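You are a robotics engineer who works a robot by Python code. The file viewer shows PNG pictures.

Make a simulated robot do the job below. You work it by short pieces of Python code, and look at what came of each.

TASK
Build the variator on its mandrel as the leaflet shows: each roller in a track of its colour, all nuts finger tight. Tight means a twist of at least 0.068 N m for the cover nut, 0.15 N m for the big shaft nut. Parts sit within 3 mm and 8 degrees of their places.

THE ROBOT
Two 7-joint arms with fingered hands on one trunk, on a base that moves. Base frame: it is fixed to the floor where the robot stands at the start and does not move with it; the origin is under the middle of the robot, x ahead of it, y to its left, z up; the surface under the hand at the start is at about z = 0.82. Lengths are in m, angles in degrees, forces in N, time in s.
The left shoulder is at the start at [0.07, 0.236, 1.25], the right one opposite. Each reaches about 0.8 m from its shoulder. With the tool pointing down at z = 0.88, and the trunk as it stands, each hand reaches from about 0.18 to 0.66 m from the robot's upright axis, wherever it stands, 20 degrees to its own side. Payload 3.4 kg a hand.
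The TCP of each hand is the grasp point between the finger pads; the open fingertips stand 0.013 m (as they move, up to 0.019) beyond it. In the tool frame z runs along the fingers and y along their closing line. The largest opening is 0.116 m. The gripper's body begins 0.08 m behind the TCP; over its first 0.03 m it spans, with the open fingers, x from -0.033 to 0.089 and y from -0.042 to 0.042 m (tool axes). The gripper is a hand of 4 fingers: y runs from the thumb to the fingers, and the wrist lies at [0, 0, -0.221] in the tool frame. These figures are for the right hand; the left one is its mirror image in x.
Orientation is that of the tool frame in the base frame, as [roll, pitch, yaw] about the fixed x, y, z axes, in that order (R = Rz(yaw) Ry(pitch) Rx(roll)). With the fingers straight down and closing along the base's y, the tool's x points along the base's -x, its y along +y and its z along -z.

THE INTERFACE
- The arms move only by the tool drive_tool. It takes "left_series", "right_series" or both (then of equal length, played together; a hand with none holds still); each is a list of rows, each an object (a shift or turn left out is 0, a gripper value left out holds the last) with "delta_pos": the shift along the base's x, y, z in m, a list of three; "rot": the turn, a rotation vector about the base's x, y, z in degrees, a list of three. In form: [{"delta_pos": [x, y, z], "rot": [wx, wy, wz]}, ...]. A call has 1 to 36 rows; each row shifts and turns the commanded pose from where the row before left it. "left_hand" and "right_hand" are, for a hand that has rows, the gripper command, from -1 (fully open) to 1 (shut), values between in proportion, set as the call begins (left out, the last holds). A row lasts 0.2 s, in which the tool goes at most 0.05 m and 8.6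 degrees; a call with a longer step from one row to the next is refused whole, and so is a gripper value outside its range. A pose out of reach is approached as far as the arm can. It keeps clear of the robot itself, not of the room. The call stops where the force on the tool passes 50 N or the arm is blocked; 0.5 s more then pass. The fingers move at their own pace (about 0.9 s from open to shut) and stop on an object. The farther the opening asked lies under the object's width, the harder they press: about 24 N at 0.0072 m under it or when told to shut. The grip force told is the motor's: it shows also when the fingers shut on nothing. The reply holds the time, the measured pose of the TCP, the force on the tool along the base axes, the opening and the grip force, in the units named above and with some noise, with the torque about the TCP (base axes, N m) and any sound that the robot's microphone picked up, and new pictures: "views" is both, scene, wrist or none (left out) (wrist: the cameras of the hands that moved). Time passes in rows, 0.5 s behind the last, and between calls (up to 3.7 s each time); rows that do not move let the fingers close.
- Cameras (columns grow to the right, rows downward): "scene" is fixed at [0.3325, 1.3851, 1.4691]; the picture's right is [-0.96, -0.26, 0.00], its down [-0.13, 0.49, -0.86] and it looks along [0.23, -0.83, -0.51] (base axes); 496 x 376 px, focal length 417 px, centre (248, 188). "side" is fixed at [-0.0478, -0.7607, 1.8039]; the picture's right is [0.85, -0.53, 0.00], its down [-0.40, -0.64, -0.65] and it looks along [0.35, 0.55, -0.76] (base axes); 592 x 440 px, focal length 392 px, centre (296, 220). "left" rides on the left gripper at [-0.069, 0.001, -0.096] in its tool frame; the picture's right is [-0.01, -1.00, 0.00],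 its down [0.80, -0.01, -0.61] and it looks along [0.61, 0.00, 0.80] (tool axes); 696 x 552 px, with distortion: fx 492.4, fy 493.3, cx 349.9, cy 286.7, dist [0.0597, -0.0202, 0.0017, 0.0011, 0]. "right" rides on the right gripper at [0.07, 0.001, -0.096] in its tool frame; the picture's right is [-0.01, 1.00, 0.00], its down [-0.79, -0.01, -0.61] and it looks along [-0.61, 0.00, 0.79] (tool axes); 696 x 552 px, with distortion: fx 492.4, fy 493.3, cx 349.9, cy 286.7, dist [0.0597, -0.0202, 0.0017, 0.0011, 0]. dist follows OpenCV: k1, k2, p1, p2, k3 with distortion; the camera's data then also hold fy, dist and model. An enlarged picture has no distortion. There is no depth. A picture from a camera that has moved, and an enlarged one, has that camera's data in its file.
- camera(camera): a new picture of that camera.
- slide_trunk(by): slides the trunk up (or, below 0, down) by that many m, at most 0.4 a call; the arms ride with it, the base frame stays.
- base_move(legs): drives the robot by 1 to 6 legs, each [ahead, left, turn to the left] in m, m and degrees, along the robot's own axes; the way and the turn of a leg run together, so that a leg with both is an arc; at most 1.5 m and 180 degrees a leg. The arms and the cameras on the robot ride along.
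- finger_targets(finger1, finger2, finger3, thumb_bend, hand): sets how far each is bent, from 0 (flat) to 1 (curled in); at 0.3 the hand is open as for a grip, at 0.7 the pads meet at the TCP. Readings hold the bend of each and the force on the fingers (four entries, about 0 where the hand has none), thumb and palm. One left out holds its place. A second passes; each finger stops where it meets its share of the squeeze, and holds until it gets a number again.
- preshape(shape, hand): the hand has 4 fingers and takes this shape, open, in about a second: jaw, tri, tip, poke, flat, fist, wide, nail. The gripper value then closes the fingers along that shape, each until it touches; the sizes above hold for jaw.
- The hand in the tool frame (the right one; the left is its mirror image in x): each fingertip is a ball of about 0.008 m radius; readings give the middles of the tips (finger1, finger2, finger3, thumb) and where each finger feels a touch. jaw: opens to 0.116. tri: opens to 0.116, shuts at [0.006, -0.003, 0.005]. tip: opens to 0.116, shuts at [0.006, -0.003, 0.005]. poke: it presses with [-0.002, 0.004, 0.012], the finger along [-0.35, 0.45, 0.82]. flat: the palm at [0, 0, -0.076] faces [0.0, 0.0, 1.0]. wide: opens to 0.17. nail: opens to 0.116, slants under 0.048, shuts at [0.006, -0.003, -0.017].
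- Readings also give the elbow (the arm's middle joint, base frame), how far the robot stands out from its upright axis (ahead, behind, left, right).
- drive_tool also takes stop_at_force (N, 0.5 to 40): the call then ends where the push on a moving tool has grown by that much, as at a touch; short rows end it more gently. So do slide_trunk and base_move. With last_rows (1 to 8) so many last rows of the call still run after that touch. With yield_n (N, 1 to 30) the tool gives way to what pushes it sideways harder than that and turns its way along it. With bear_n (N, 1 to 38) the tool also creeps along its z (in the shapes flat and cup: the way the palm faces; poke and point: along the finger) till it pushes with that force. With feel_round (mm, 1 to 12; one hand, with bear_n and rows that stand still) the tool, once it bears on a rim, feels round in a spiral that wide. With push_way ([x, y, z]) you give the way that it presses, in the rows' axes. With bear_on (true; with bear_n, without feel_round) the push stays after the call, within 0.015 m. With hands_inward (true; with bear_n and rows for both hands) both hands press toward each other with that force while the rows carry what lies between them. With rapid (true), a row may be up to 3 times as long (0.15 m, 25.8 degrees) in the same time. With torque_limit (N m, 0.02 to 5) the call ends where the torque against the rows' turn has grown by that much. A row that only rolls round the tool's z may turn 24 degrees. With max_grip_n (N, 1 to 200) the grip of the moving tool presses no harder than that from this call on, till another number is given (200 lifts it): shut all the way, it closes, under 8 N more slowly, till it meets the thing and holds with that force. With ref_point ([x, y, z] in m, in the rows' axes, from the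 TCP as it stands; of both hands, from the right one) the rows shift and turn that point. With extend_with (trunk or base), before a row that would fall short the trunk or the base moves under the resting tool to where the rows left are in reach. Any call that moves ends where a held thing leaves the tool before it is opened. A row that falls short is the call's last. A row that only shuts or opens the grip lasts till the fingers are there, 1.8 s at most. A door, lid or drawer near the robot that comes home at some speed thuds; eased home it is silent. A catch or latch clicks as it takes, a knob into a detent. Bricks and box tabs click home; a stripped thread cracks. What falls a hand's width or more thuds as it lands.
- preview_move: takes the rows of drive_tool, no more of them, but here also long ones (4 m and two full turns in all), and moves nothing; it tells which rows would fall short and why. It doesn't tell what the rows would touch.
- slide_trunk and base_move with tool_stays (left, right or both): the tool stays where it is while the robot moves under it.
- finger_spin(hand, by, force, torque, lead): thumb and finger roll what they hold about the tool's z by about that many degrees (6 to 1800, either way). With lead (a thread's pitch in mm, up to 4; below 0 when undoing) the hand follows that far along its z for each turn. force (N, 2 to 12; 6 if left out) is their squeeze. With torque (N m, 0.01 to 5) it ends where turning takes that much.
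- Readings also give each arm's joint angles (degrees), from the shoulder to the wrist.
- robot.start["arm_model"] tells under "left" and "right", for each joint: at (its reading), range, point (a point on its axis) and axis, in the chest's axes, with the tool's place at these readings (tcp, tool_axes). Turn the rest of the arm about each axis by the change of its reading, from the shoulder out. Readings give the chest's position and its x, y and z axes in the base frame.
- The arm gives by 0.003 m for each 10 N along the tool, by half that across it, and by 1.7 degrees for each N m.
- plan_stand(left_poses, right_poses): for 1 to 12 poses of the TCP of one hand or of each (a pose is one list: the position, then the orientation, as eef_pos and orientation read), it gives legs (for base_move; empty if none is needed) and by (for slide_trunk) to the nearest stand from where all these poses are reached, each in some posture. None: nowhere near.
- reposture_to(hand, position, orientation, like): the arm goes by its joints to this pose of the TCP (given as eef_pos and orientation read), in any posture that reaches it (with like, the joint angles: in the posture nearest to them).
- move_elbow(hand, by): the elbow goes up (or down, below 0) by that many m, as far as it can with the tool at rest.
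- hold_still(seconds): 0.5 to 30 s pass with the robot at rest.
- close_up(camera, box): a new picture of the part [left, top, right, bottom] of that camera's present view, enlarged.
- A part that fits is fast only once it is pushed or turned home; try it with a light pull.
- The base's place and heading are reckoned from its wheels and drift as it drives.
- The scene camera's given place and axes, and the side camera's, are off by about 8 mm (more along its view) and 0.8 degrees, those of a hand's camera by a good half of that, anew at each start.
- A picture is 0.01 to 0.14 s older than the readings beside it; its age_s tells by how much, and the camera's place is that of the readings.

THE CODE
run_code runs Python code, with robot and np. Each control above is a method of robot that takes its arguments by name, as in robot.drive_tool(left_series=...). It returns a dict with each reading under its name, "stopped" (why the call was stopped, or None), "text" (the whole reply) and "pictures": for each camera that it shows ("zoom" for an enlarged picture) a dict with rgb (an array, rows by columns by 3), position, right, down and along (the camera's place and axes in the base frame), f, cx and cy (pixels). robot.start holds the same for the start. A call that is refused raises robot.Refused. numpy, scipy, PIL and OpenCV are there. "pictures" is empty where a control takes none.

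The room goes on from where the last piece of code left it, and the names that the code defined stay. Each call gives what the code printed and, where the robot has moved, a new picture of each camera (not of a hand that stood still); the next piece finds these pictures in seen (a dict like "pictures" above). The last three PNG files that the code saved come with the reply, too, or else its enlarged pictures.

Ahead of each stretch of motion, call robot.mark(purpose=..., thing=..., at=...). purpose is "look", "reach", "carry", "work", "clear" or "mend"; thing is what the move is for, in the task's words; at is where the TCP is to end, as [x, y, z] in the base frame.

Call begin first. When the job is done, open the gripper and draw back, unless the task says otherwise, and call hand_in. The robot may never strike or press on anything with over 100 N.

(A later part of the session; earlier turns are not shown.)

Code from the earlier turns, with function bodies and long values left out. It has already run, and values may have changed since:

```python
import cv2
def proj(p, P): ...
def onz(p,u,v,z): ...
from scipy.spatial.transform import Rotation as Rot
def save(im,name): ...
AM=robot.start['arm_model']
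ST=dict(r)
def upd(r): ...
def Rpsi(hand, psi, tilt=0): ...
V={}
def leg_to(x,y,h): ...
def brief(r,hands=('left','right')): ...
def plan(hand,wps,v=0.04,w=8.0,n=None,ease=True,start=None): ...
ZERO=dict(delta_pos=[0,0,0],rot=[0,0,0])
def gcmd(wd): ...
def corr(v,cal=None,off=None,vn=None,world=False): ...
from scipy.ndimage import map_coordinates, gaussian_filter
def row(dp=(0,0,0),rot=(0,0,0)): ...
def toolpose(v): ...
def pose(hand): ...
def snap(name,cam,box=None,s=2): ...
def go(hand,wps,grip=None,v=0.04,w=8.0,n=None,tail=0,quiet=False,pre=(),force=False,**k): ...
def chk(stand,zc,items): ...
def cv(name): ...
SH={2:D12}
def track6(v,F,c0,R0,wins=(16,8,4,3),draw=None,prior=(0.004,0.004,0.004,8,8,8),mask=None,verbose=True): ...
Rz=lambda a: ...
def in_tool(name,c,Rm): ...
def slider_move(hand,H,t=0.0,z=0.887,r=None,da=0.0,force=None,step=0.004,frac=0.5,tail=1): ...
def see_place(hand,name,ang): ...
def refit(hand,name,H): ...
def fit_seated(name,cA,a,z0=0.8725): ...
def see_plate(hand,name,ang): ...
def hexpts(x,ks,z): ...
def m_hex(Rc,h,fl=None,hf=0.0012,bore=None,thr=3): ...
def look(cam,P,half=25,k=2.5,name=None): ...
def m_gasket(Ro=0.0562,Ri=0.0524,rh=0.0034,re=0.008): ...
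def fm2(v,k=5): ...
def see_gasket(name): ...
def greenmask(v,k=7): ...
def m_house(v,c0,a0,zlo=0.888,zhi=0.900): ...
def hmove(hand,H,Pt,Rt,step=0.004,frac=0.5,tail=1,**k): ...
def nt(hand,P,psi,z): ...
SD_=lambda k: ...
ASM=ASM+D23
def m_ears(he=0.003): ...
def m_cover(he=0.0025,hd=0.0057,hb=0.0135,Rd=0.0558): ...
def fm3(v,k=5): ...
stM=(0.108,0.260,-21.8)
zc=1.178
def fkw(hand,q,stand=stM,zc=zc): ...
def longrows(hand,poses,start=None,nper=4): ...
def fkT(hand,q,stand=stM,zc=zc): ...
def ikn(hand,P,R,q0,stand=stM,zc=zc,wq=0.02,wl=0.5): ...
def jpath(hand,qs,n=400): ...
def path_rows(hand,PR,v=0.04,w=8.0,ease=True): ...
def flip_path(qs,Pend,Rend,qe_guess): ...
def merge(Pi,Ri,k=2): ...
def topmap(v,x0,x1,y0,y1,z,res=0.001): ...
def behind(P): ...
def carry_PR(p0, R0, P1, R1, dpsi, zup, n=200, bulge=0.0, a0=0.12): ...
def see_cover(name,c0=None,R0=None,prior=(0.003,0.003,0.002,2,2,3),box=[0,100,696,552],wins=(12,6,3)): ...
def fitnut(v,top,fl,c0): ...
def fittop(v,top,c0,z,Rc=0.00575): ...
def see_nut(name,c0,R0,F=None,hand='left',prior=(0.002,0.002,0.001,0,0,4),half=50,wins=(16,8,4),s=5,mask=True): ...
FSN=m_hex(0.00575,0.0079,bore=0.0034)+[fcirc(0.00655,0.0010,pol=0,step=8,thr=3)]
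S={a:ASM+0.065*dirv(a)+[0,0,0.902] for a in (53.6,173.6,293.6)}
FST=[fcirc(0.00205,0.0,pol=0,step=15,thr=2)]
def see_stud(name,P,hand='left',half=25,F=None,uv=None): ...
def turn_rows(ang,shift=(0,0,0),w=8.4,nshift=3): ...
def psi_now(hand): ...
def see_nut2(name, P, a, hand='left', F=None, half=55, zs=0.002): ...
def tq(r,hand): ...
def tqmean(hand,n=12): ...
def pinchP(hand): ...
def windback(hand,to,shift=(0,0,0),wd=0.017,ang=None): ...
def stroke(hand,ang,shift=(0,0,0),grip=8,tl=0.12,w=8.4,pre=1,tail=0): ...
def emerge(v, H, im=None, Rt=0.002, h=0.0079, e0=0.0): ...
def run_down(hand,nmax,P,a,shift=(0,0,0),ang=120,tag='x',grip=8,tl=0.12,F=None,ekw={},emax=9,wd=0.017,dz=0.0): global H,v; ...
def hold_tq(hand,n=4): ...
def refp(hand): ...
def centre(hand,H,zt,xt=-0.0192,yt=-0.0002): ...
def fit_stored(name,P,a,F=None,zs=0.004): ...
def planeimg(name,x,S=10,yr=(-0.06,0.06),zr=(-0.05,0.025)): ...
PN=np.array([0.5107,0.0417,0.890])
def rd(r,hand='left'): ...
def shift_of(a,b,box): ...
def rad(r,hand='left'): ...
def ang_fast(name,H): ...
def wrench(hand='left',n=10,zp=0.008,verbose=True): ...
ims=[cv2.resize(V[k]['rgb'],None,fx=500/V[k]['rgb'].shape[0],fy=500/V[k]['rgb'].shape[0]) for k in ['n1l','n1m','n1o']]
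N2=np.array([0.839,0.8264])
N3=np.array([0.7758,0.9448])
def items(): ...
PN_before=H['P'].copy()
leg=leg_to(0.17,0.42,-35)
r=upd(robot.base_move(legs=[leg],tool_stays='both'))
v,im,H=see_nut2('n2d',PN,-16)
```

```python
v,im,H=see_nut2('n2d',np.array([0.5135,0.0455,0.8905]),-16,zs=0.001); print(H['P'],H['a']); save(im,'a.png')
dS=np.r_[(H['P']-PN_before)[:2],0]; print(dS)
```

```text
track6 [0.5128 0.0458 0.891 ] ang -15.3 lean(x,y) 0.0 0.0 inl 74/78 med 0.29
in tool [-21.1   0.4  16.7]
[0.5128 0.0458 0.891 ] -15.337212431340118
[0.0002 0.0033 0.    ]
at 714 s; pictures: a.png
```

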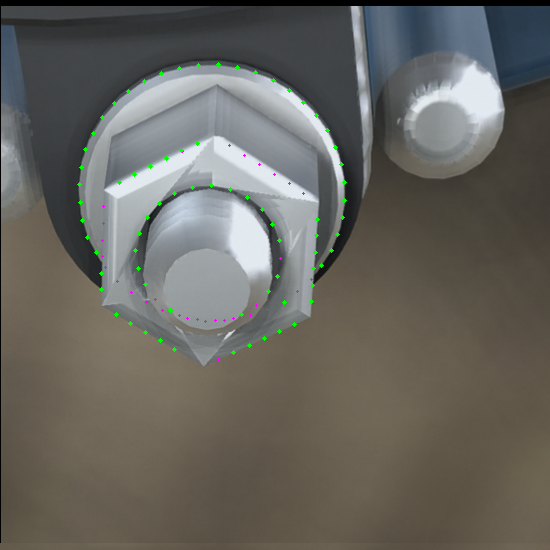

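```python
SH[4]=SH[3]+dS; ASM=ASM+dS; S={k:v_+dS for k,v_ in S.items()}; PN=H['P'].copy()
N2=np.array([0.839,0.8264])+dS[:2]; N3=np.array([0.7758,0.9448])+dS[:2]
T2=nt('left',N2+[-0.012,0],82.7,0.852); print(T2)
wps=[([0.53,0.055,0.945],Rpsi('left',295)),([0.66,0.38,0.96],Rpsi('left',352)),([0.78,0.71,0.92],Rpsi('left',58)),(T2,Rpsi('left',82.7))]
rows=plan('left',wps,v=0.042); print(len(rows)); print(robot.preview_move(left_series=rows)['text'][:400])
```

```text
[np.float64(0.8296324991846117), np.float64(0.8485866608589886), 0.852]
23
every row is in reach
left fingertips at the last pose, as now bent (base frame): [[0.892, 0.823, 0.846], [0.897, 0.86, 0.846], [0.766, 0.877, 0.846], [0.762, 0.84, 0.846]]
at 714 s; pictures: scene, side
```

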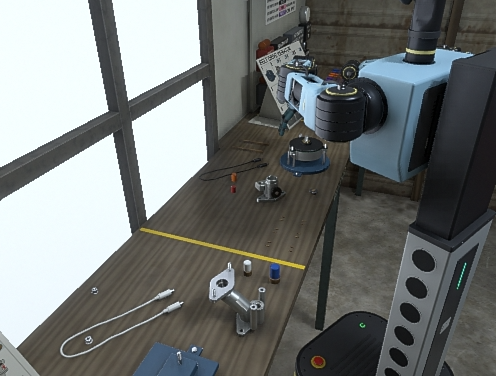

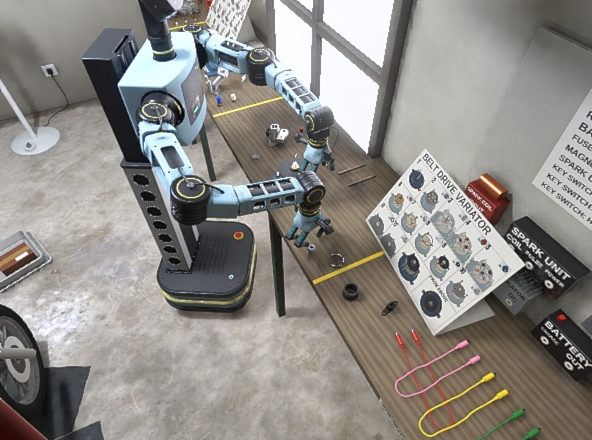

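```python
wps=[([0.535,0.045,0.958],Rpsi('left',293)),([0.67,0.38,0.965],Rpsi('left',352)),([0.78,0.71,0.92],Rpsi('left',58)),(T2,Rpsi('left',82.7))]
r=go('left',wps,grip=gcmd(0.014),v=0.042)
v,im,H=see_nut2('m2a',np.r_[N2,0.8205],142.7,zs=0.0005); print(H['P'],H['a']%60); save(im,'a.png')
```

```text
left [0.828, 0.8499, 0.8518] [-179.9, 0.0, 82.5] psi 82.5 F [-0.2, -0.3, -0.7] M [0.01, -0.01, 0.02] w 0.0137 gf 0.1 q [113.4, 90.5, -137.1, 50.3, -74.5, 71.8, 165.0]
  > left joints allow a turn about the tool's z of: [330.0, 0.0]
track6 [0.8365 0.8312 0.8207] ang 142.1 lean(x,y) 0.0 0.0 inl 73/84 med 0.46
in tool [-17.7   9.9  31. ]
[0.8365 0.8312 0.8207] 22.149117648140475
at 720 s; pictures: scene, left, side, a.png
```

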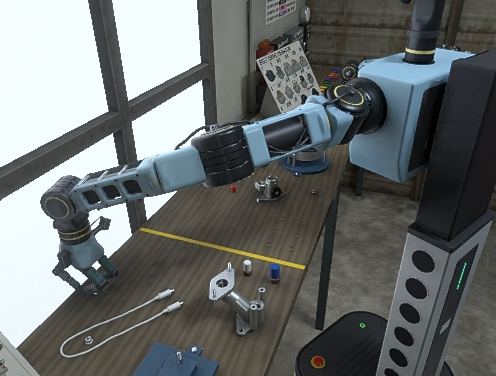

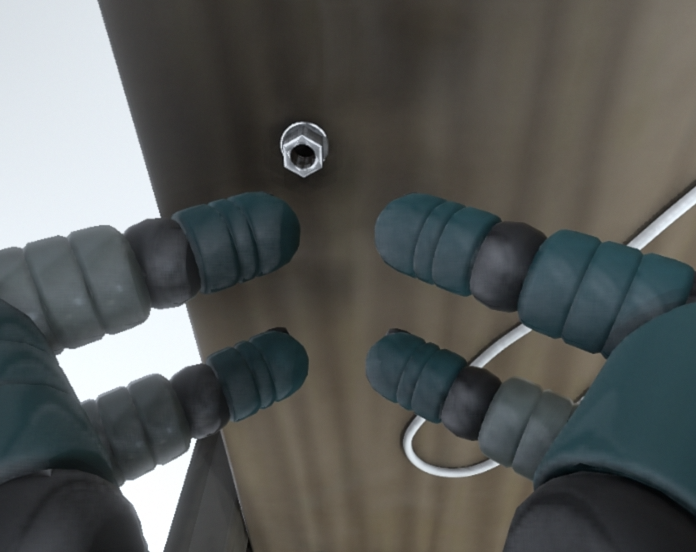

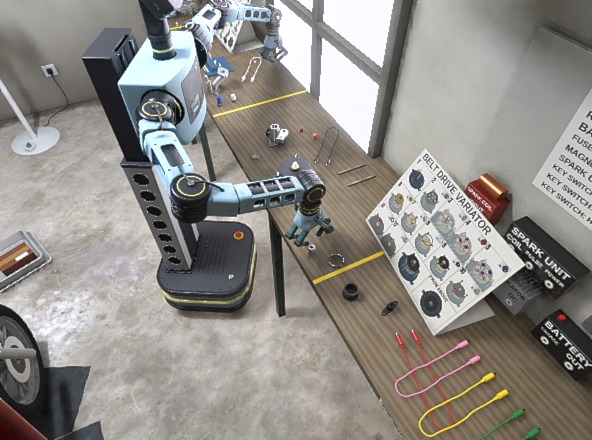

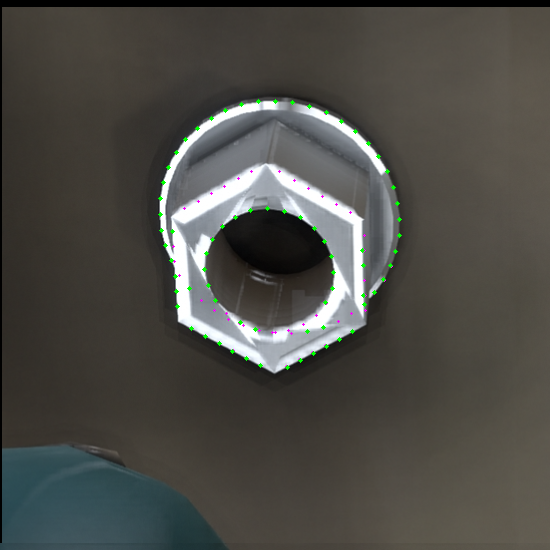

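```python
d=centre('left',H,-0.0044,xt=-0.019,yt=0.0); print(d)
w8=np.array([0.3,0.3,0.25,0.15,0,0,0,0]); 
rows=[row((d[0]*a,d[1]*a,d[2]/8)) for a in w8]
r=upd(robot.drive_tool(left_series=rows,stop_at_force=3)); rd(r)
v,im,H=see_nut2('m2b',H['P'],H['a'],zs=0.0005); print(H['P'],H['a']%60); save(im,'a.png')
```

```text
[ 0.01    0.     -0.0354]
t 722.3 [0.8399, 0.8497, 0.8145] psi 82.7 F [-0.3, 0.4, 0.1] mean None tq 0.037 w 0.0137 gf 0.0 ff [0.1, 0.1, 0.1, 0.1, 0.0, 0.0] 
   tips [-0.0182, 0.015, -0.017] [-0.0197, -0.0146, -0.0171] touch None 
track6 [0.837  0.8306 0.82  ] ang 142.5 lean(x,y) 0.0 0.0 inl 66/74 med 0.40
in tool [-19.6  -0.8  -5.2]
[0.837  0.8306 0.82  ] 22.498567635056446
at 722 s; pictures: scene, left, side, a.png
```

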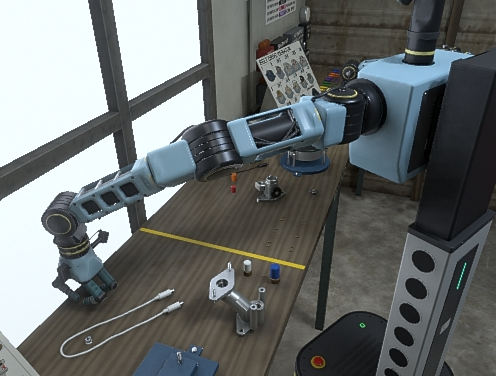

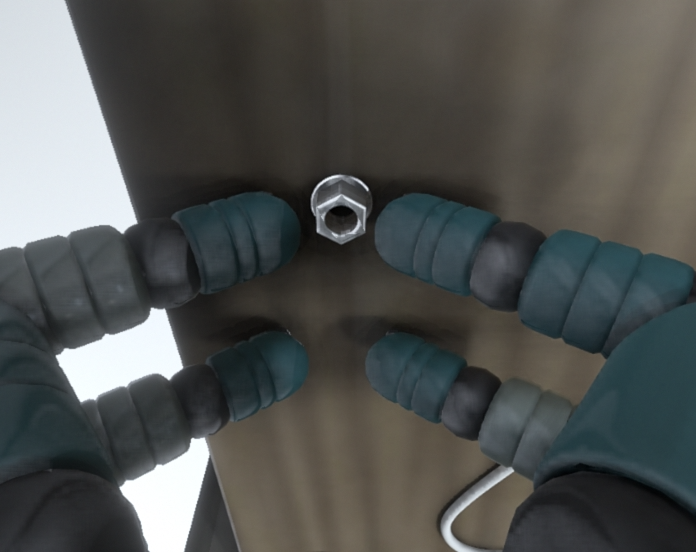

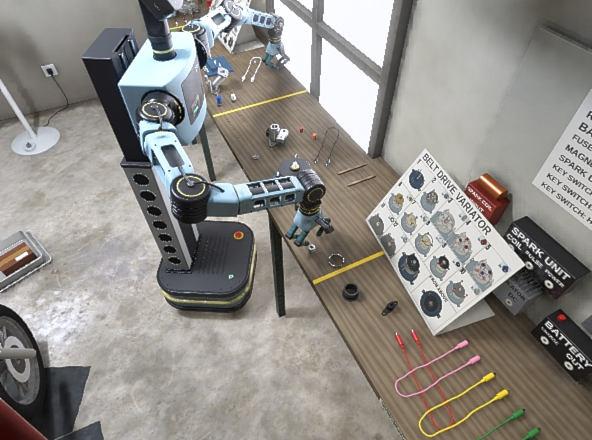

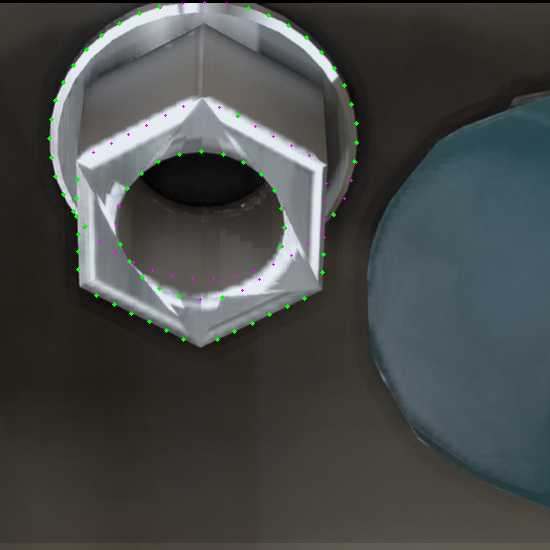

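```python
PS=S[53.6]; T3=nt('left',PS,100,0.921); print(T3)
p,R=pose('left'); st=(p+[0,0,0.03],R)
wps=[([0.80,0.78,0.90],Rpsi('left',84)),([0.69,0.52,0.955],Rpsi('left',90)),([0.56,0.27,0.95],Rpsi('left',97)),(T3,Rpsi('left',100))]
lift=[row((0,0,z)) for z in (0.002,0.004,0.008,0.016)]
rows=lift+plan('left',wps,start=st,v=0.04); print(len(rows)); print(robot.preview_move(left_series=rows)['text'][:300])
```

```text
[np.float64(0.5201835026904392), np.float64(0.17391465905839343), 0.921]
25
left hand would fall short: row 11, 12, 13, 14, 15, 16, 17, 18, 19, 20, 21, 22, 23, 24, 25 (row 11: joint 2, 7 at its end (1 is at the shoulder); short by 0.036 m and 1.0 degrees; another posture of the arm reaches the last pose; with extend_with the robot looks for a place from which the rows are i
at 722 s; pictures: scene, side
```

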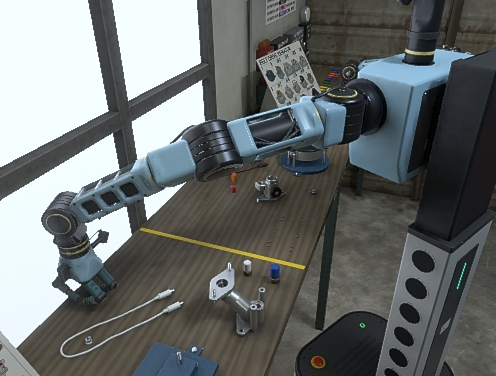

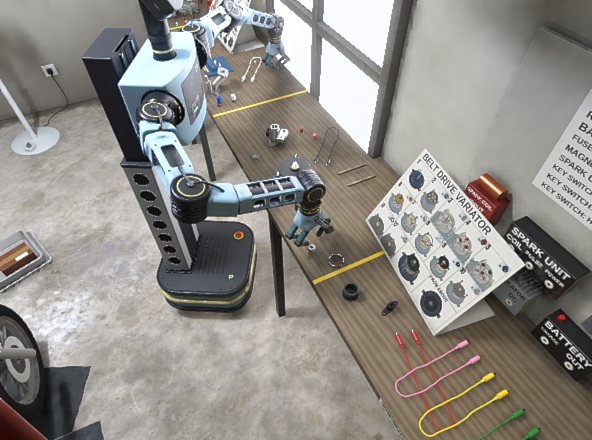

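```python
PS=S[173.6]; T3=nt('left',PS,220,0.921); print(T3)
wps=[([0.79,0.77,0.90],Rpsi('left',62)),([0.68,0.50,0.955],Rpsi('left',-15)),([0.49,0.25,0.955],Rpsi('left',-97)),(T3,Rpsi('left',-140))]
carry=lift+plan('left',wps,start=st,v=0.045,w=8.4); print(len(carry)); print(robot.preview_move(left_series=carry)['text'][:400])
```

```text
[np.float64(0.4057608312721709), np.float64(0.09791773093239398), 0.921]
32
every row is in reach
left fingertips at the last pose, as now bent (base frame): [[0.409, 0.122, 0.938], [0.38, 0.097, 0.939], [0.399, 0.074, 0.938], [0.428, 0.099, 0.938]]
at 722 s; pictures: scene, side
```

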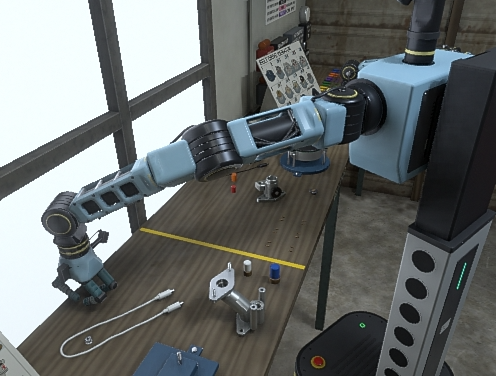

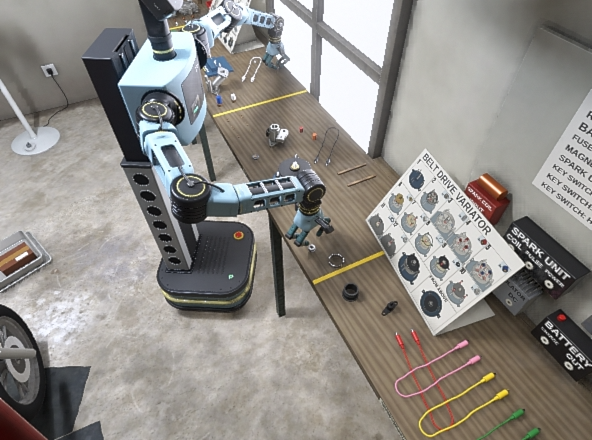

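```python
robot.mark(purpose='reach',thing='cover nut 2',at=[0.8395,0.8495,0.8153])
d=centre('left',H,-0.0045,xt=-0.019,yt=0.0); print(d)
r=upd(robot.drive_tool(left_series=[row(d),ZERO,ZERO,ZERO],left_hand=1,max_grip_n=5)); rd(r); print(r['left_fingertips'])
def nailgrip(r,hand='left'):
    T=r.get(hand+'_touch') or [None]*4; ff=r[hand+'_finger forces']; Fp=r[hand+'_fingertips']
    return T[0] is not None and T[3] is not None and min(ff[0],ff[4])>2 and min(T[0][2]-Fp[0][2],T[3][2]-Fp[3][2])>0.0055
print(nailgrip(r))
if nailgrip(r):
    robot.mark(purpose='carry',thing='cover nut 2',at=[float(x) for x in T3])
    r=upd(robot.drive_tool(left_series=lift[:3])); rd(r)
    if nailgrip(r):
        p,R=pose('left'); carry=[lift[3]]+plan('left',wps,start=(p+[0,0,0.016],R),v=0.045,w=8.4)
        r=upd(robot.drive_tool(left_series=carry)); rd(r); brief(r,('left',))
p,R=pose('left'); v,im,H=see_nut2('m2c',p+R.apply([-0.0188,0,-0.003]),psi_now('left')); save(im,'a.png')
```

```text
[-0.0008 -0.0005  0.0007]
t 723.4 [0.8382, 0.8499, 0.8171] psi 82.7 F [0.7, -0.2, 2.6] mean [-0.05, 0.21, 2.07] tq -0.014 w 0.0 gf 5.0 ff [6.0, 0.0, 0.0, 0.0, 6.2, 0.0] 
   tips [-0.019, 0.0082, -0.0179] [-0.0192, -0.0072, -0.0173] touch [[-0.0186, 0.0062, -0.0104], None, None, [-0.0186, -0.0045, -0.0088]] 
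[[-0.019, 0.0082, -0.0179], [0.0189, 0.006, -0.017], [0.0191, -0.0061, -0.0176], [-0.0192, -0.0072, -0.0173]]
True
t 724.4 [0.8393, 0.8505, 0.8303] psi 82.7 F [0.4, 0.3, 0.4] mean None tq -0.027 w 0.0 gf 4.9 ff [5.1, 0.1, 0.0, 0.1, 5.0, 0.0] 
   tips [-0.019, 0.0082, -0.0179] [-0.0192, -0.0072, -0.0173] touch [[-0.0195, 0.0055, -0.0083], None, None, [-0.0185, -0.0037, -0.0091]] 
t 731.2 [0.4023, 0.0938, 0.9194] psi 219.9 F [0.1, 0.8, 0.0] mean None tq -0.011 w 0.0 gf 4.8 ff [4.6, 0.0, 0.0, 0.0, 4.6, 0.0] 
   tips [-0.019, 0.0082, -0.0179] [-0.0192, -0.0072, -0.0173] touch [[-0.0194, 0.0059, -0.0087], None, None, [-0.0189, -0.0036, -0.009]] 
left [0.4023, 0.0938, 0.9194] [179.9, 0.0, -140.1] psi -140.1 F [0.1, 0.8, 0.0] M [0.0, -0.05, 0.0] w 0.0 gf 4.8 q [93.4, -8.8, -98.0, 80.3, -85.3, 82.2, 73.4]
  > left_touch: [[-0.0194, 0.0059, -0.0087], -, -, [-0.0189, -0.0036, -0.009]]
  > left joints allow a turn about the tool's z of: [240.0, -100.0]
track6 [0.4185 0.1077 0.9229] ang -146.5 lean(x,y) 0.0 0.0 inl 18/21 med 0.35
in tool [-20.    0.5  -3.7]
at 731 s; pictures: scene, left, side, a.png
```

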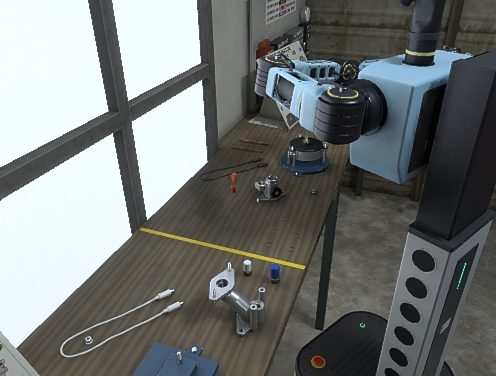

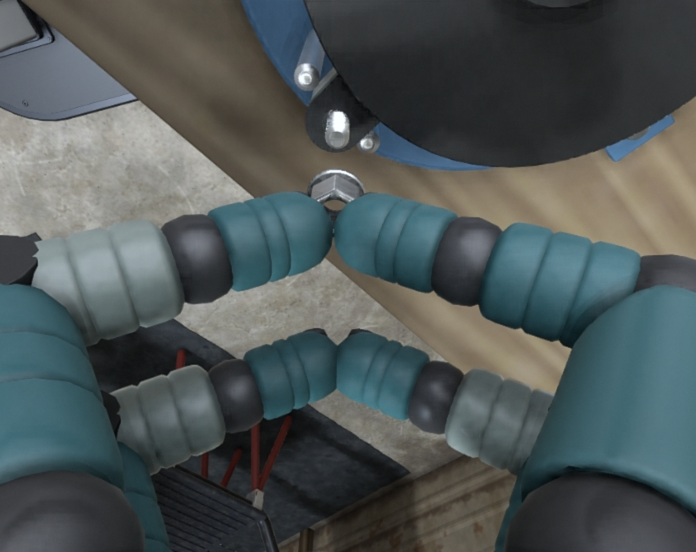

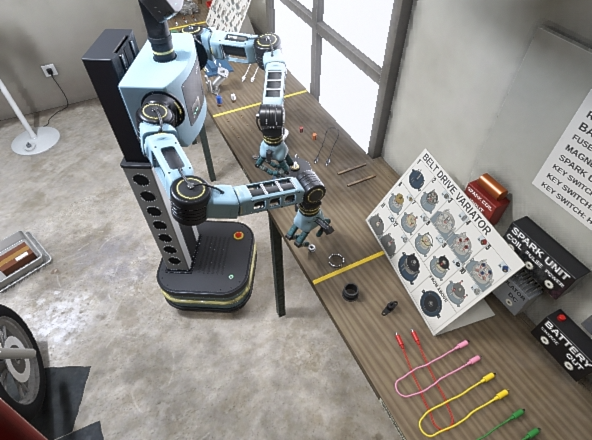

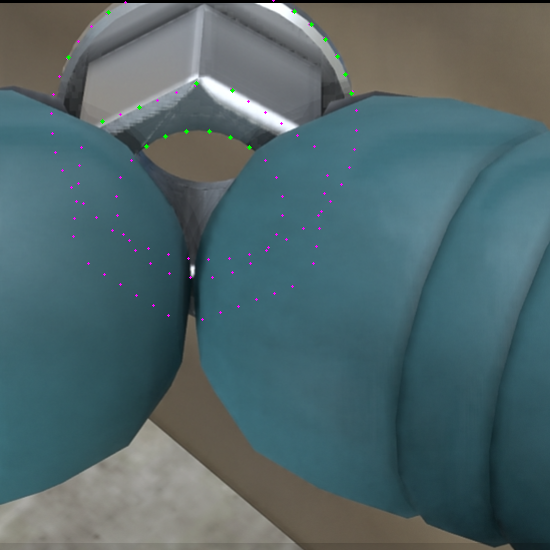

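```python
def see_nut3(name,P,a,hand='left',F=None,half=55,zs=0.002):
    # as see_nut2, with the box centred by the corrected camera
    b=robot.camera(camera=hand)['pictures'][hand]; b=dict(b); b['cam']=hand; u=proj(corr(b),np.array(P,float)[None]+[0,0,0.004])[0]
    snap(name,hand,[int(u[0])-half,max(0,int(u[1])-half),int(u[0])+half,max(0,int(u[1])-half)+2*half],s=5); return fit_nut(name,P,a,F,zs)
def fit_nut(name,P,a,F=None,zs=0.002,da=range(-30,30,3),sr=60):
    F=F or FSN; v=cv(name); P=np.array(P,float)
    g=gaussian_filter(v['rgb'].astype(np.float32).mean(2),2.0); gy,gx=np.gradient(g); mk=fm3(v); gx[mk]=0; gy[mk]=0
    Pm=np.vstack([f['P'] for f in F]); Tm=np.vstack([f['T'] for f in F]); best=[]
    for d_ in da:
        Rn=Rz(a+d_); Pw=Rn.apply(Pm)+P; uv=proj(v,Pw); t=proj(v,Pw+1e-4*Rn.apply(Tm))-uv; nn=np.stack([t[:,1],-t[:,0]],1); nn/=np.linalg.norm(nn,axis=1)[:,None]
        for du in range(-sr,sr+1,3):
            dv=np.arange(-sr,sr+1,3); U=np.clip((uv[:,0]+du).round().astype(int),0,g.shape[1]-1)[None]; W=np.clip((uv[:,1][None]+dv[:,None]).round().astype(int),0,g.shape[0]-1)
            sc=np.minimum(np.abs(gx[W,U]*nn[:,0]+gy[W,U]*nn[:,1]),4).sum(1); i=sc.argmax(); best.append((sc[i],d_,du,dv[i]))
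    _,d_,du,dv=max(best); top=P+[0,0,0.006]; u=proj(v,top[None])[0]+[du,dv]; c0=onz(v,u[0],u[1],top[2])-[0,0,0.006]
    im=v['rgb'].copy(); c,Rn=track6(v,F,c0,Rz(a+d_),wins=(6,4,3),prior=(0.002,0.002,zs,0,0,4),draw=im,mask=mk); p,R=toolpose(V[name]); t=in_tool(name,c,Rn); print('in tool',(t[0]*1000).round(1))
    xx=Rn.apply([1,0,0]); return v,im,dict(P=c,Rm=Rn,p=p,R=R,t=t,a=np.degrees(np.arctan2(xx[1],xx[0])))
p,R=pose('left'); v,im,H=see_nut3('m2d',p+R.apply([-0.019,0.0005,-0.003]),psi_now('left'),zs=0.0007)
v2,im2,cs=see_stud('m2s',S[173.6],half=30); print(cs,S[173.6],'stud in tool',(in_tool('m2s',cs,Rot.identity())[0]*1000).round(1))
save(np.hstack([im,cv2.resize(im2,(550,550))]),'a.png')
save(np.hstack([look('scene',S[173.6]+[0,0,0.012],half=14,k=4),look('side',S[173.6]+[0,0,0.012],half=14,k=4)]),'b.png')
```

```text
track6 [0.4186 0.1077 0.923 ] ang -133.5 lean(x,y) 0.0 0.0 inl 24/28 med 0.40
in tool [-20.    0.5  -3.8]
track6 [0.4206 0.1099 0.902 ] ang 0.0 lean(x,y) 0.0 0.0 inl 8/11 med 0.92
[0.4206 0.1099 0.902 ] [0.4203 0.1101 0.902 ] stud in tool [-23.    0.9  17.2]
at 731 s; pictures: a.png, b.png
```

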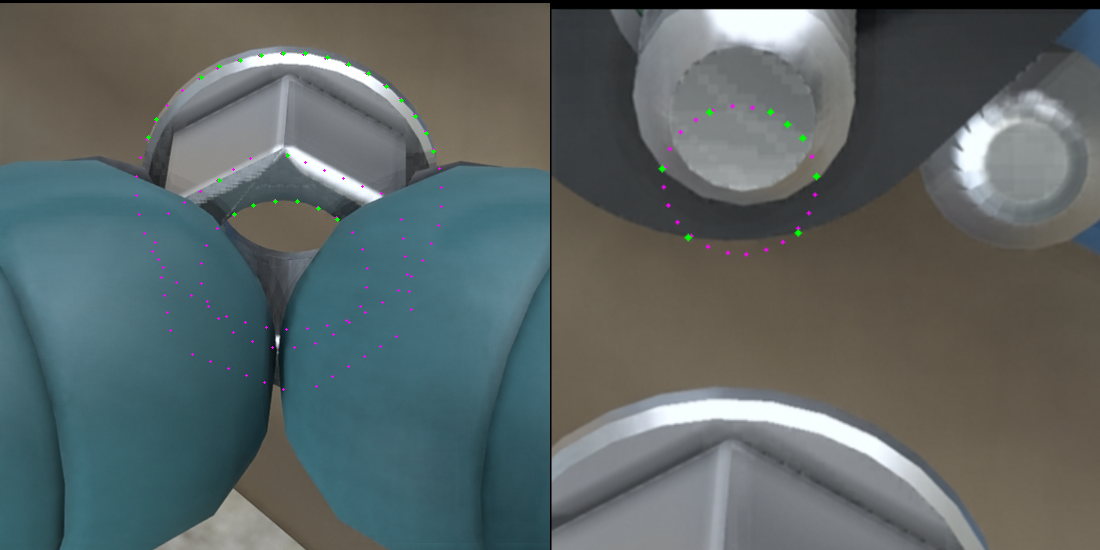

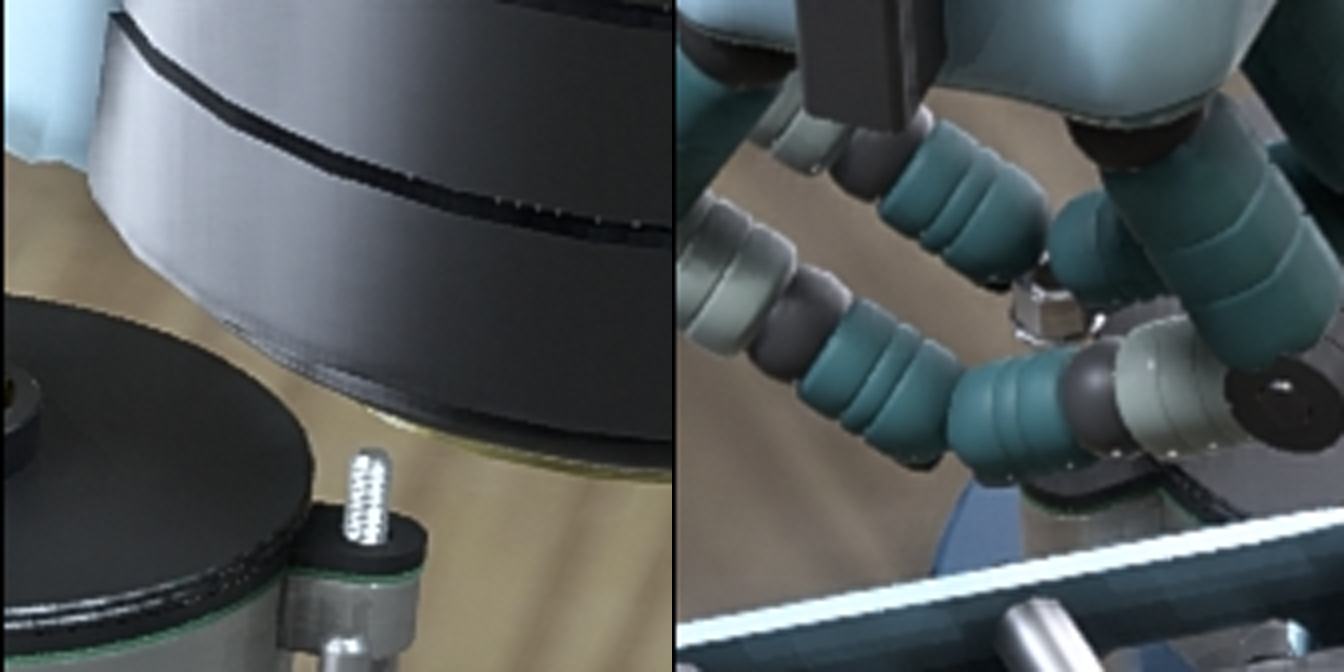

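```python
v2=cv('m2s'); c0=onz(v2,126.3,77.2,0.902); im2=v2['rgb'].copy(); cs,_=track6(v2,FST,c0,Rot.identity(),wins=(6,4,3),prior=(0.003,0.003,0,0,0,0),draw=im2)
ts=in_tool('m2s',cs,Rot.identity())[0]; print(cs,(ts*1000).round(1))
v=cv('m2d'); im=v['rgb'].copy(); c,Rn=track6(v,FSN,H['P'],Rz(psi_now('left')+1.5),wins=(8,5,3),prior=(0.002,0.002,0.002,3,3,2),draw=im,mask=fm3(v)); tn=in_tool('m2d',c,Rn)[0]; print((tn*1000).round(1))
save(np.hstack([im,cv2.resize(im2,(550,550))]),'a.png')
```

```text
track6 [0.422  0.1109 0.902 ] ang 0.0 lean(x,y) 0.0 0.0 inl 11/17 med 1.00
[0.422  0.1109 0.902 ] [-24.7   0.7  17.2]
track6 [0.4183 0.1076 0.9224] ang -140.6 lean(x,y) 1.4 -0.9 inl 29/30 med 0.30
[-19.7   0.6  -3.2]
at 731 s; pictures: a.png
```

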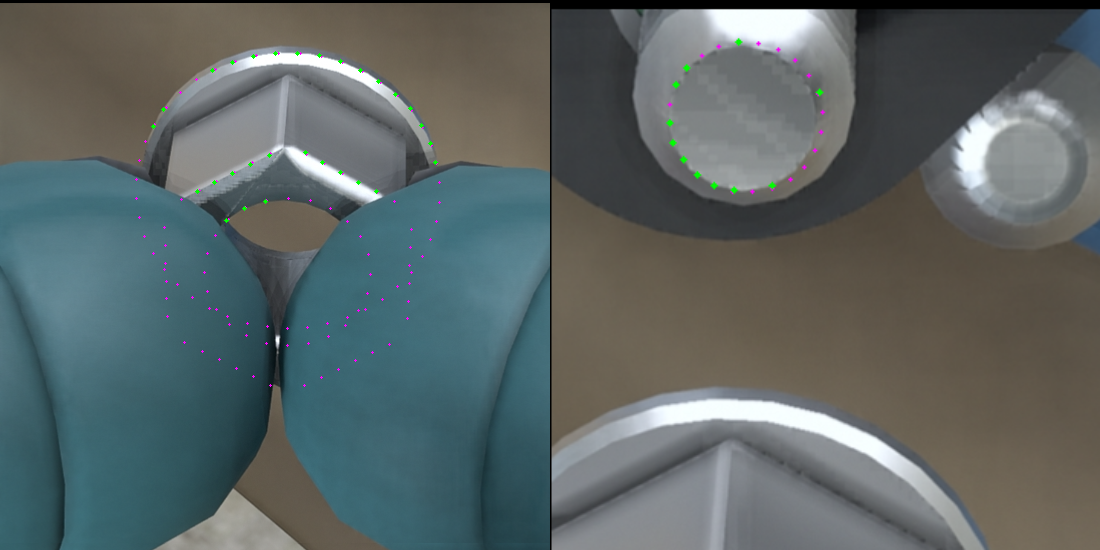

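```python
def stud_in_tool(name,Pg,hand='left',half=30):
    b=dict(robot.camera(camera=hand)['pictures'][hand]); b['cam']=hand; u=proj(corr(b),np.array(Pg,float)[None])[0]
    snap(name,hand,[int(u[0])-half,int(u[1])-half,int(u[0])+half,int(u[1])+half],s=6); v=cv(name)
    g=gaussian_filter(v['rgb'].astype(np.float32).mean(2),1.0); a=np.radians(np.arange(0,360,10)); ring=np.stack([np.cos(a),np.sin(a),0*a],1); best=[]
    for dx in np.arange(-0.003,0.0031,0.0001):
        for dy in np.arange(-0.003,0.0031,0.0001):
            c=np.array(Pg)+[dx,dy,0]; P1=proj(v,c+ring*0.0019); P2=proj(v,c+ring*0.0021); P3=proj(v,np.vstack([c+ring*0.001,c+ring*0.0017]))
            f=lambda P:map_coordinates(g,[P[:,1],P[:,0]],order=1)
            best.append((np.minimum(np.abs(f(P1)-f(P2)),15).mean()-0.5*f(P3).std(),dx,dy))
    _,dx,dy=max(best); c=np.array(Pg)+[dx,dy,0]; im=v['rgb'].copy()
    for q in proj(v,c+ring*0.002): cv2.circle(im,(int(q[0]),int(q[1])),2,(255,0,0),-1)
    t=in_tool(name,c,Rot.identity())[0]; print('stud',c.round(4),'in tool',(t*1000).round(1)); return c,t,im
p,R=pose('left'); d=R.apply([ts[0]-tn[0],ts[1]-tn[1],0]); d[2]=-0.003
r=upd(robot.drive_tool(left_series=[row(d*0.6),row(d*0.4)])); rd(r)
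cs,ts,im2=stud_in_tool('m2t',cs)
p,R=pose('left'); v,im,H=see_nut3('m2e',p+R.apply(tn),psi_now('left'),zs=0.0007)
save(np.hstack([im,cv2.resize(im2,(550,550))]),'a.png')
```

```text
t 732.7 [0.408, 0.0995, 0.9166] psi 220.0 F [0.2, -0.6, 0.2] mean None tq 0.011 w 0.0 gf 4.3 ff [4.6, 0.0, 0.0, 0.0, 4.6, 0.0] 
   tips [-0.019, 0.0082, -0.0179] [-0.0192, -0.0072, -0.0173] touch [[-0.0188, 0.0058, -0.0092], None, None, [-0.0188, -0.0045, -0.009]] 
stud [0.4201 0.1079 0.902 ] in tool [-14.2  -0.5  15. ]
track6 [0.4239 0.1123 0.9206] ang -133.8 lean(x,y) 0.0 0.0 inl 29/29 med 0.54
in tool [-19.9   0.5  -3.6]
at 733 s; pictures: scene, left, side, a.png
```

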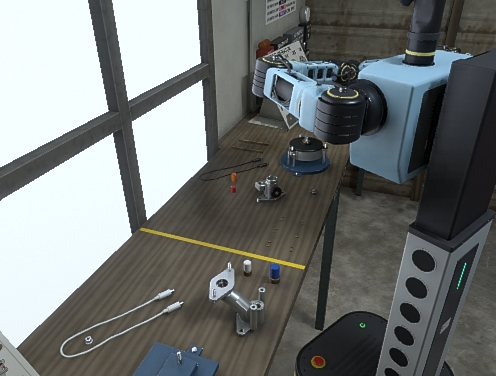

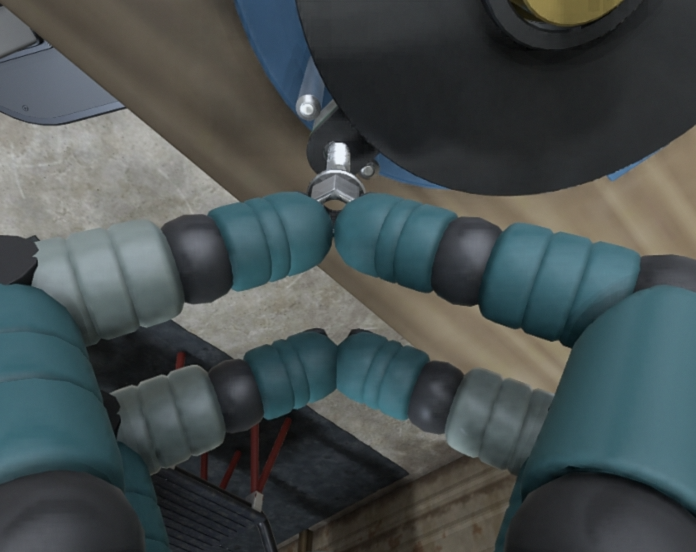

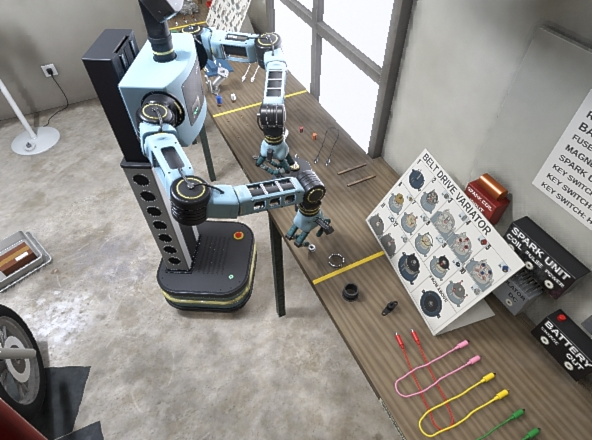

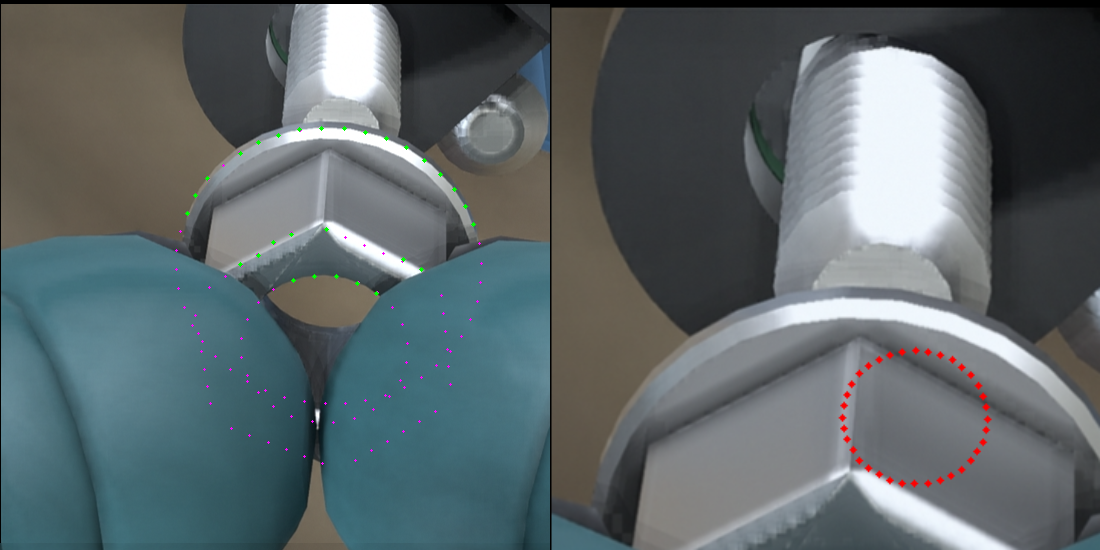

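```python
v2=cv('m2t'); c0=onz(v2,217.3,202.3,0.902); im2=v2['rgb'].copy(); mk=np.zeros(im2.shape[:2],bool); mk[186:]=True
cs,_=track6(v2,FST,c0,Rot.identity(),wins=(4,3),prior=(0.001,0.001,0,0,0,0),draw=im2,mask=mk)
ts=in_tool('m2t',cs,Rot.identity())[0]; print(c0,cs,(ts*1000).round(1))
v=cv('m2e'); im=v['rgb'].copy(); c,Rn=track6(v,FSN,H['P'],Rz(psi_now('left')),wins=(8,5,3),prior=(0.002,0.002,0.002,3,3,2),draw=im,mask=fm3(v)); tn=in_tool('m2e',c,Rn)[0]; print((tn*1000).round(1))
save(np.hstack([im,cv2.resize(im2,(550,550))]),'a.png')
```

```text
track6 [0.4219 0.1106 0.902 ] ang 0.0 lean(x,y) 0.0 0.0 inl 8/9 med 0.28
[0.422  0.1106 0.902 ] [0.4219 0.1106 0.902 ] [-17.3   0.5  15. ]
track6 [0.4237 0.1122 0.9201] ang -141.0 lean(x,y) 1.3 -0.8 inl 30/32 med 0.17
[-19.7   0.6  -3.2]
at 733 s; pictures: a.png
```

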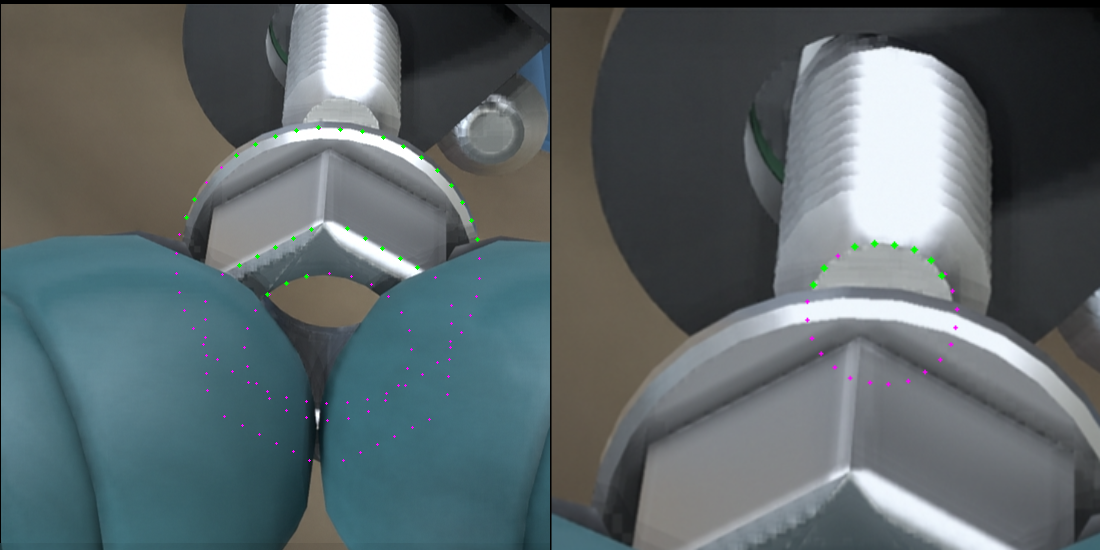

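```python
robot.mark(purpose='carry',thing='cover nut 2',at=[0.4062,0.0979,0.891])
p0=np.array(ST['left_eef_pos']); d=np.r_[(cs-c)[:2],0]; tgt=p0+d
r=upd(robot.drive_tool(left_series=[row(d+[0,0,-0.005]),row((0,0,-0.006)),row((0,0,-0.003))])); rd(r)
e=(tgt-np.array(r['left_eef_pos']))[:2]; print('err',e)
e=e*0.7*(np.linalg.norm(e)>0.0005)
r=upd(robot.drive_tool(left_series=[row((e[0],e[1],-0.001))]+[row((0,0,-0.003))]*4,stop_at_force=2)); rd(r)
p,R=pose('left'); v,im,H=see_nut3('m2f',p+R.apply(tn),psi_now('left'),zs=0.001); save(im,'a.png'); print(H['P'])
```

```text
t 733.6 [0.4072, 0.0982, 0.9041] psi 220.0 F [-0.5, -0.5, 0.5] mean None tq 0.011 w 0.0 gf 4.7 ff [4.8, 0.0, 0.0, 0.1, 4.9, 0.0] 
   tips [-0.0189, 0.0077, -0.018] [-0.0184, -0.0081, -0.0149] touch [[-0.0195, 0.0038, -0.01], None, None, [-0.0177, -0.0056, -0.0085]] 
err [-0.001  -0.0004]
t 735.5 [0.4055, 0.0973, 0.8927] psi 219.9 F [0.3, -0.2, -0.6] mean None tq -0.003 w 0.0 gf 4.7 ff [0.0, 0.1, 0.0, 0.1, 0.1, 0.0] 
   tips [-0.0196, 0.0054, -0.0186] [-0.0189, -0.0054, -0.0183] touch None stopped in row 5 (left hand): the force on the tool changed by as much as was asked; the commanded pose now lies on the row's line, as far along as the tool got
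track6 [0.4225 0.1115 0.8955] ang -148.5 lean(x,y) 0.0 0.0 inl 28/33 med 0.38
in tool [-21.5   0.2  -2.5]
[0.4225 0.1115 0.8955]
at 735 s; pictures: scene, left, side, a.png
```

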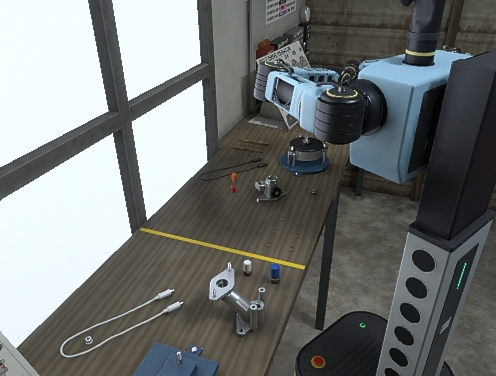

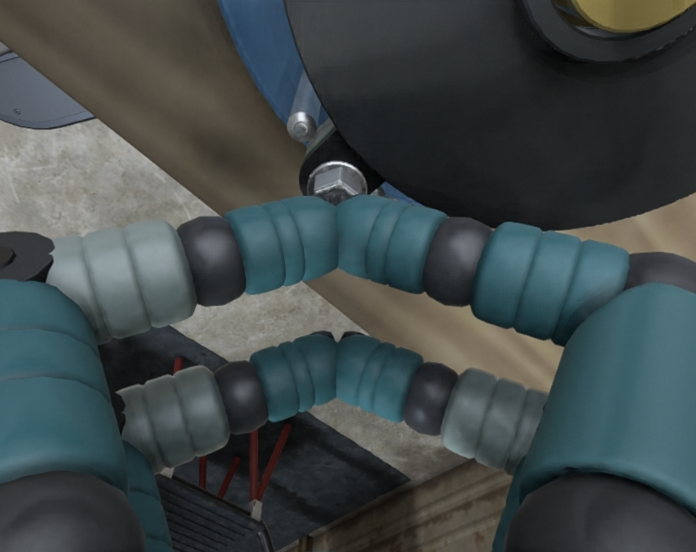

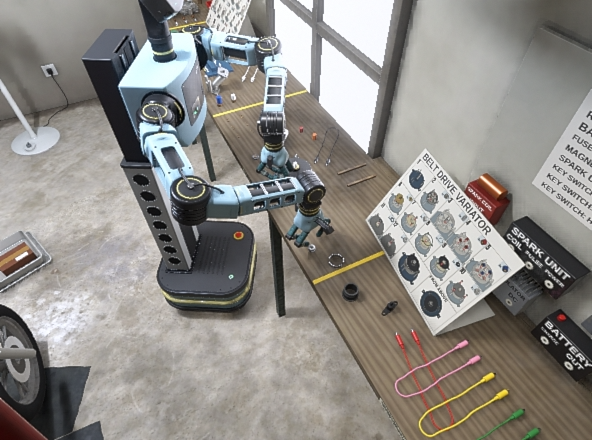

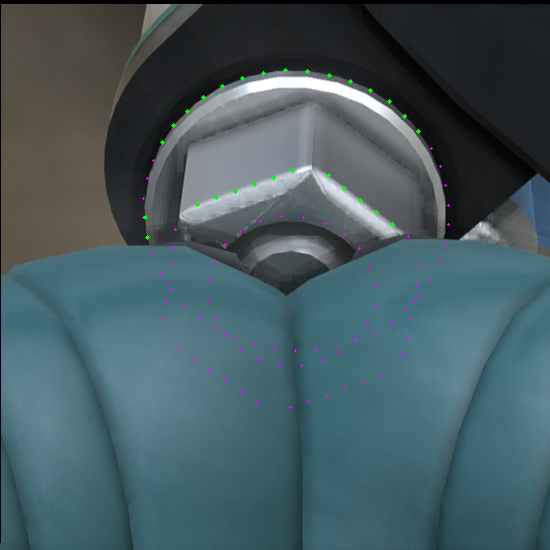

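```python
robot.mark(purpose='work',thing='cover nut 2',at=[0.4215,0.0920,0.885])
d=centre('left',H,-0.0095,xt=-0.0192,yt=0.0); d[2]=0.8853-ST['left_eef_pos'][2]; print(d)
rows=[ZERO]+turn_rows(52,d,nshift=6)
r=upd(robot.drive_tool(left_series=rows,left_hand=gcmd(0.017),ref_point=refp('left'))); rd(r)
v,im,H=see_nut3('m2g',np.r_[cs[:2],0.894],-148); e=emerge(v,H,im); print(H['P'],H['a']%60,e); save(im,'a.png')
LOG=[(ST['t'],'nut2',H['a']%60,e,H['P'][2])]
```

```text
[ 0.0016  0.0017 -0.0074]
t 738.2 [0.4206, 0.0926, 0.8854] psi 272.2 F [0.0, -0.4, 3.0] mean None tq -0.010 w 0.0165 gf 0.1 ff [0.0, 0.0, 0.3, 0.0, 0.4, 0.0] 
   tips [-0.0185, 0.0169, -0.0179] [-0.0189, -0.0158, -0.018] touch [None, None, [0.0145, -0.0149, -0.0092], [-0.0184, -0.0138, -0.0096]] 
track6 [0.4212 0.1108 0.8937] ang -149.0 lean(x,y) 0.0 0.0 inl 58/66 med 0.44
in tool [-17.6  -0.6  -8.3]
[0.4212 0.1108 0.8937] 30.95086714716021 4.999999999999623e-05
at 739 s; pictures: scene, left, side, a.png
```

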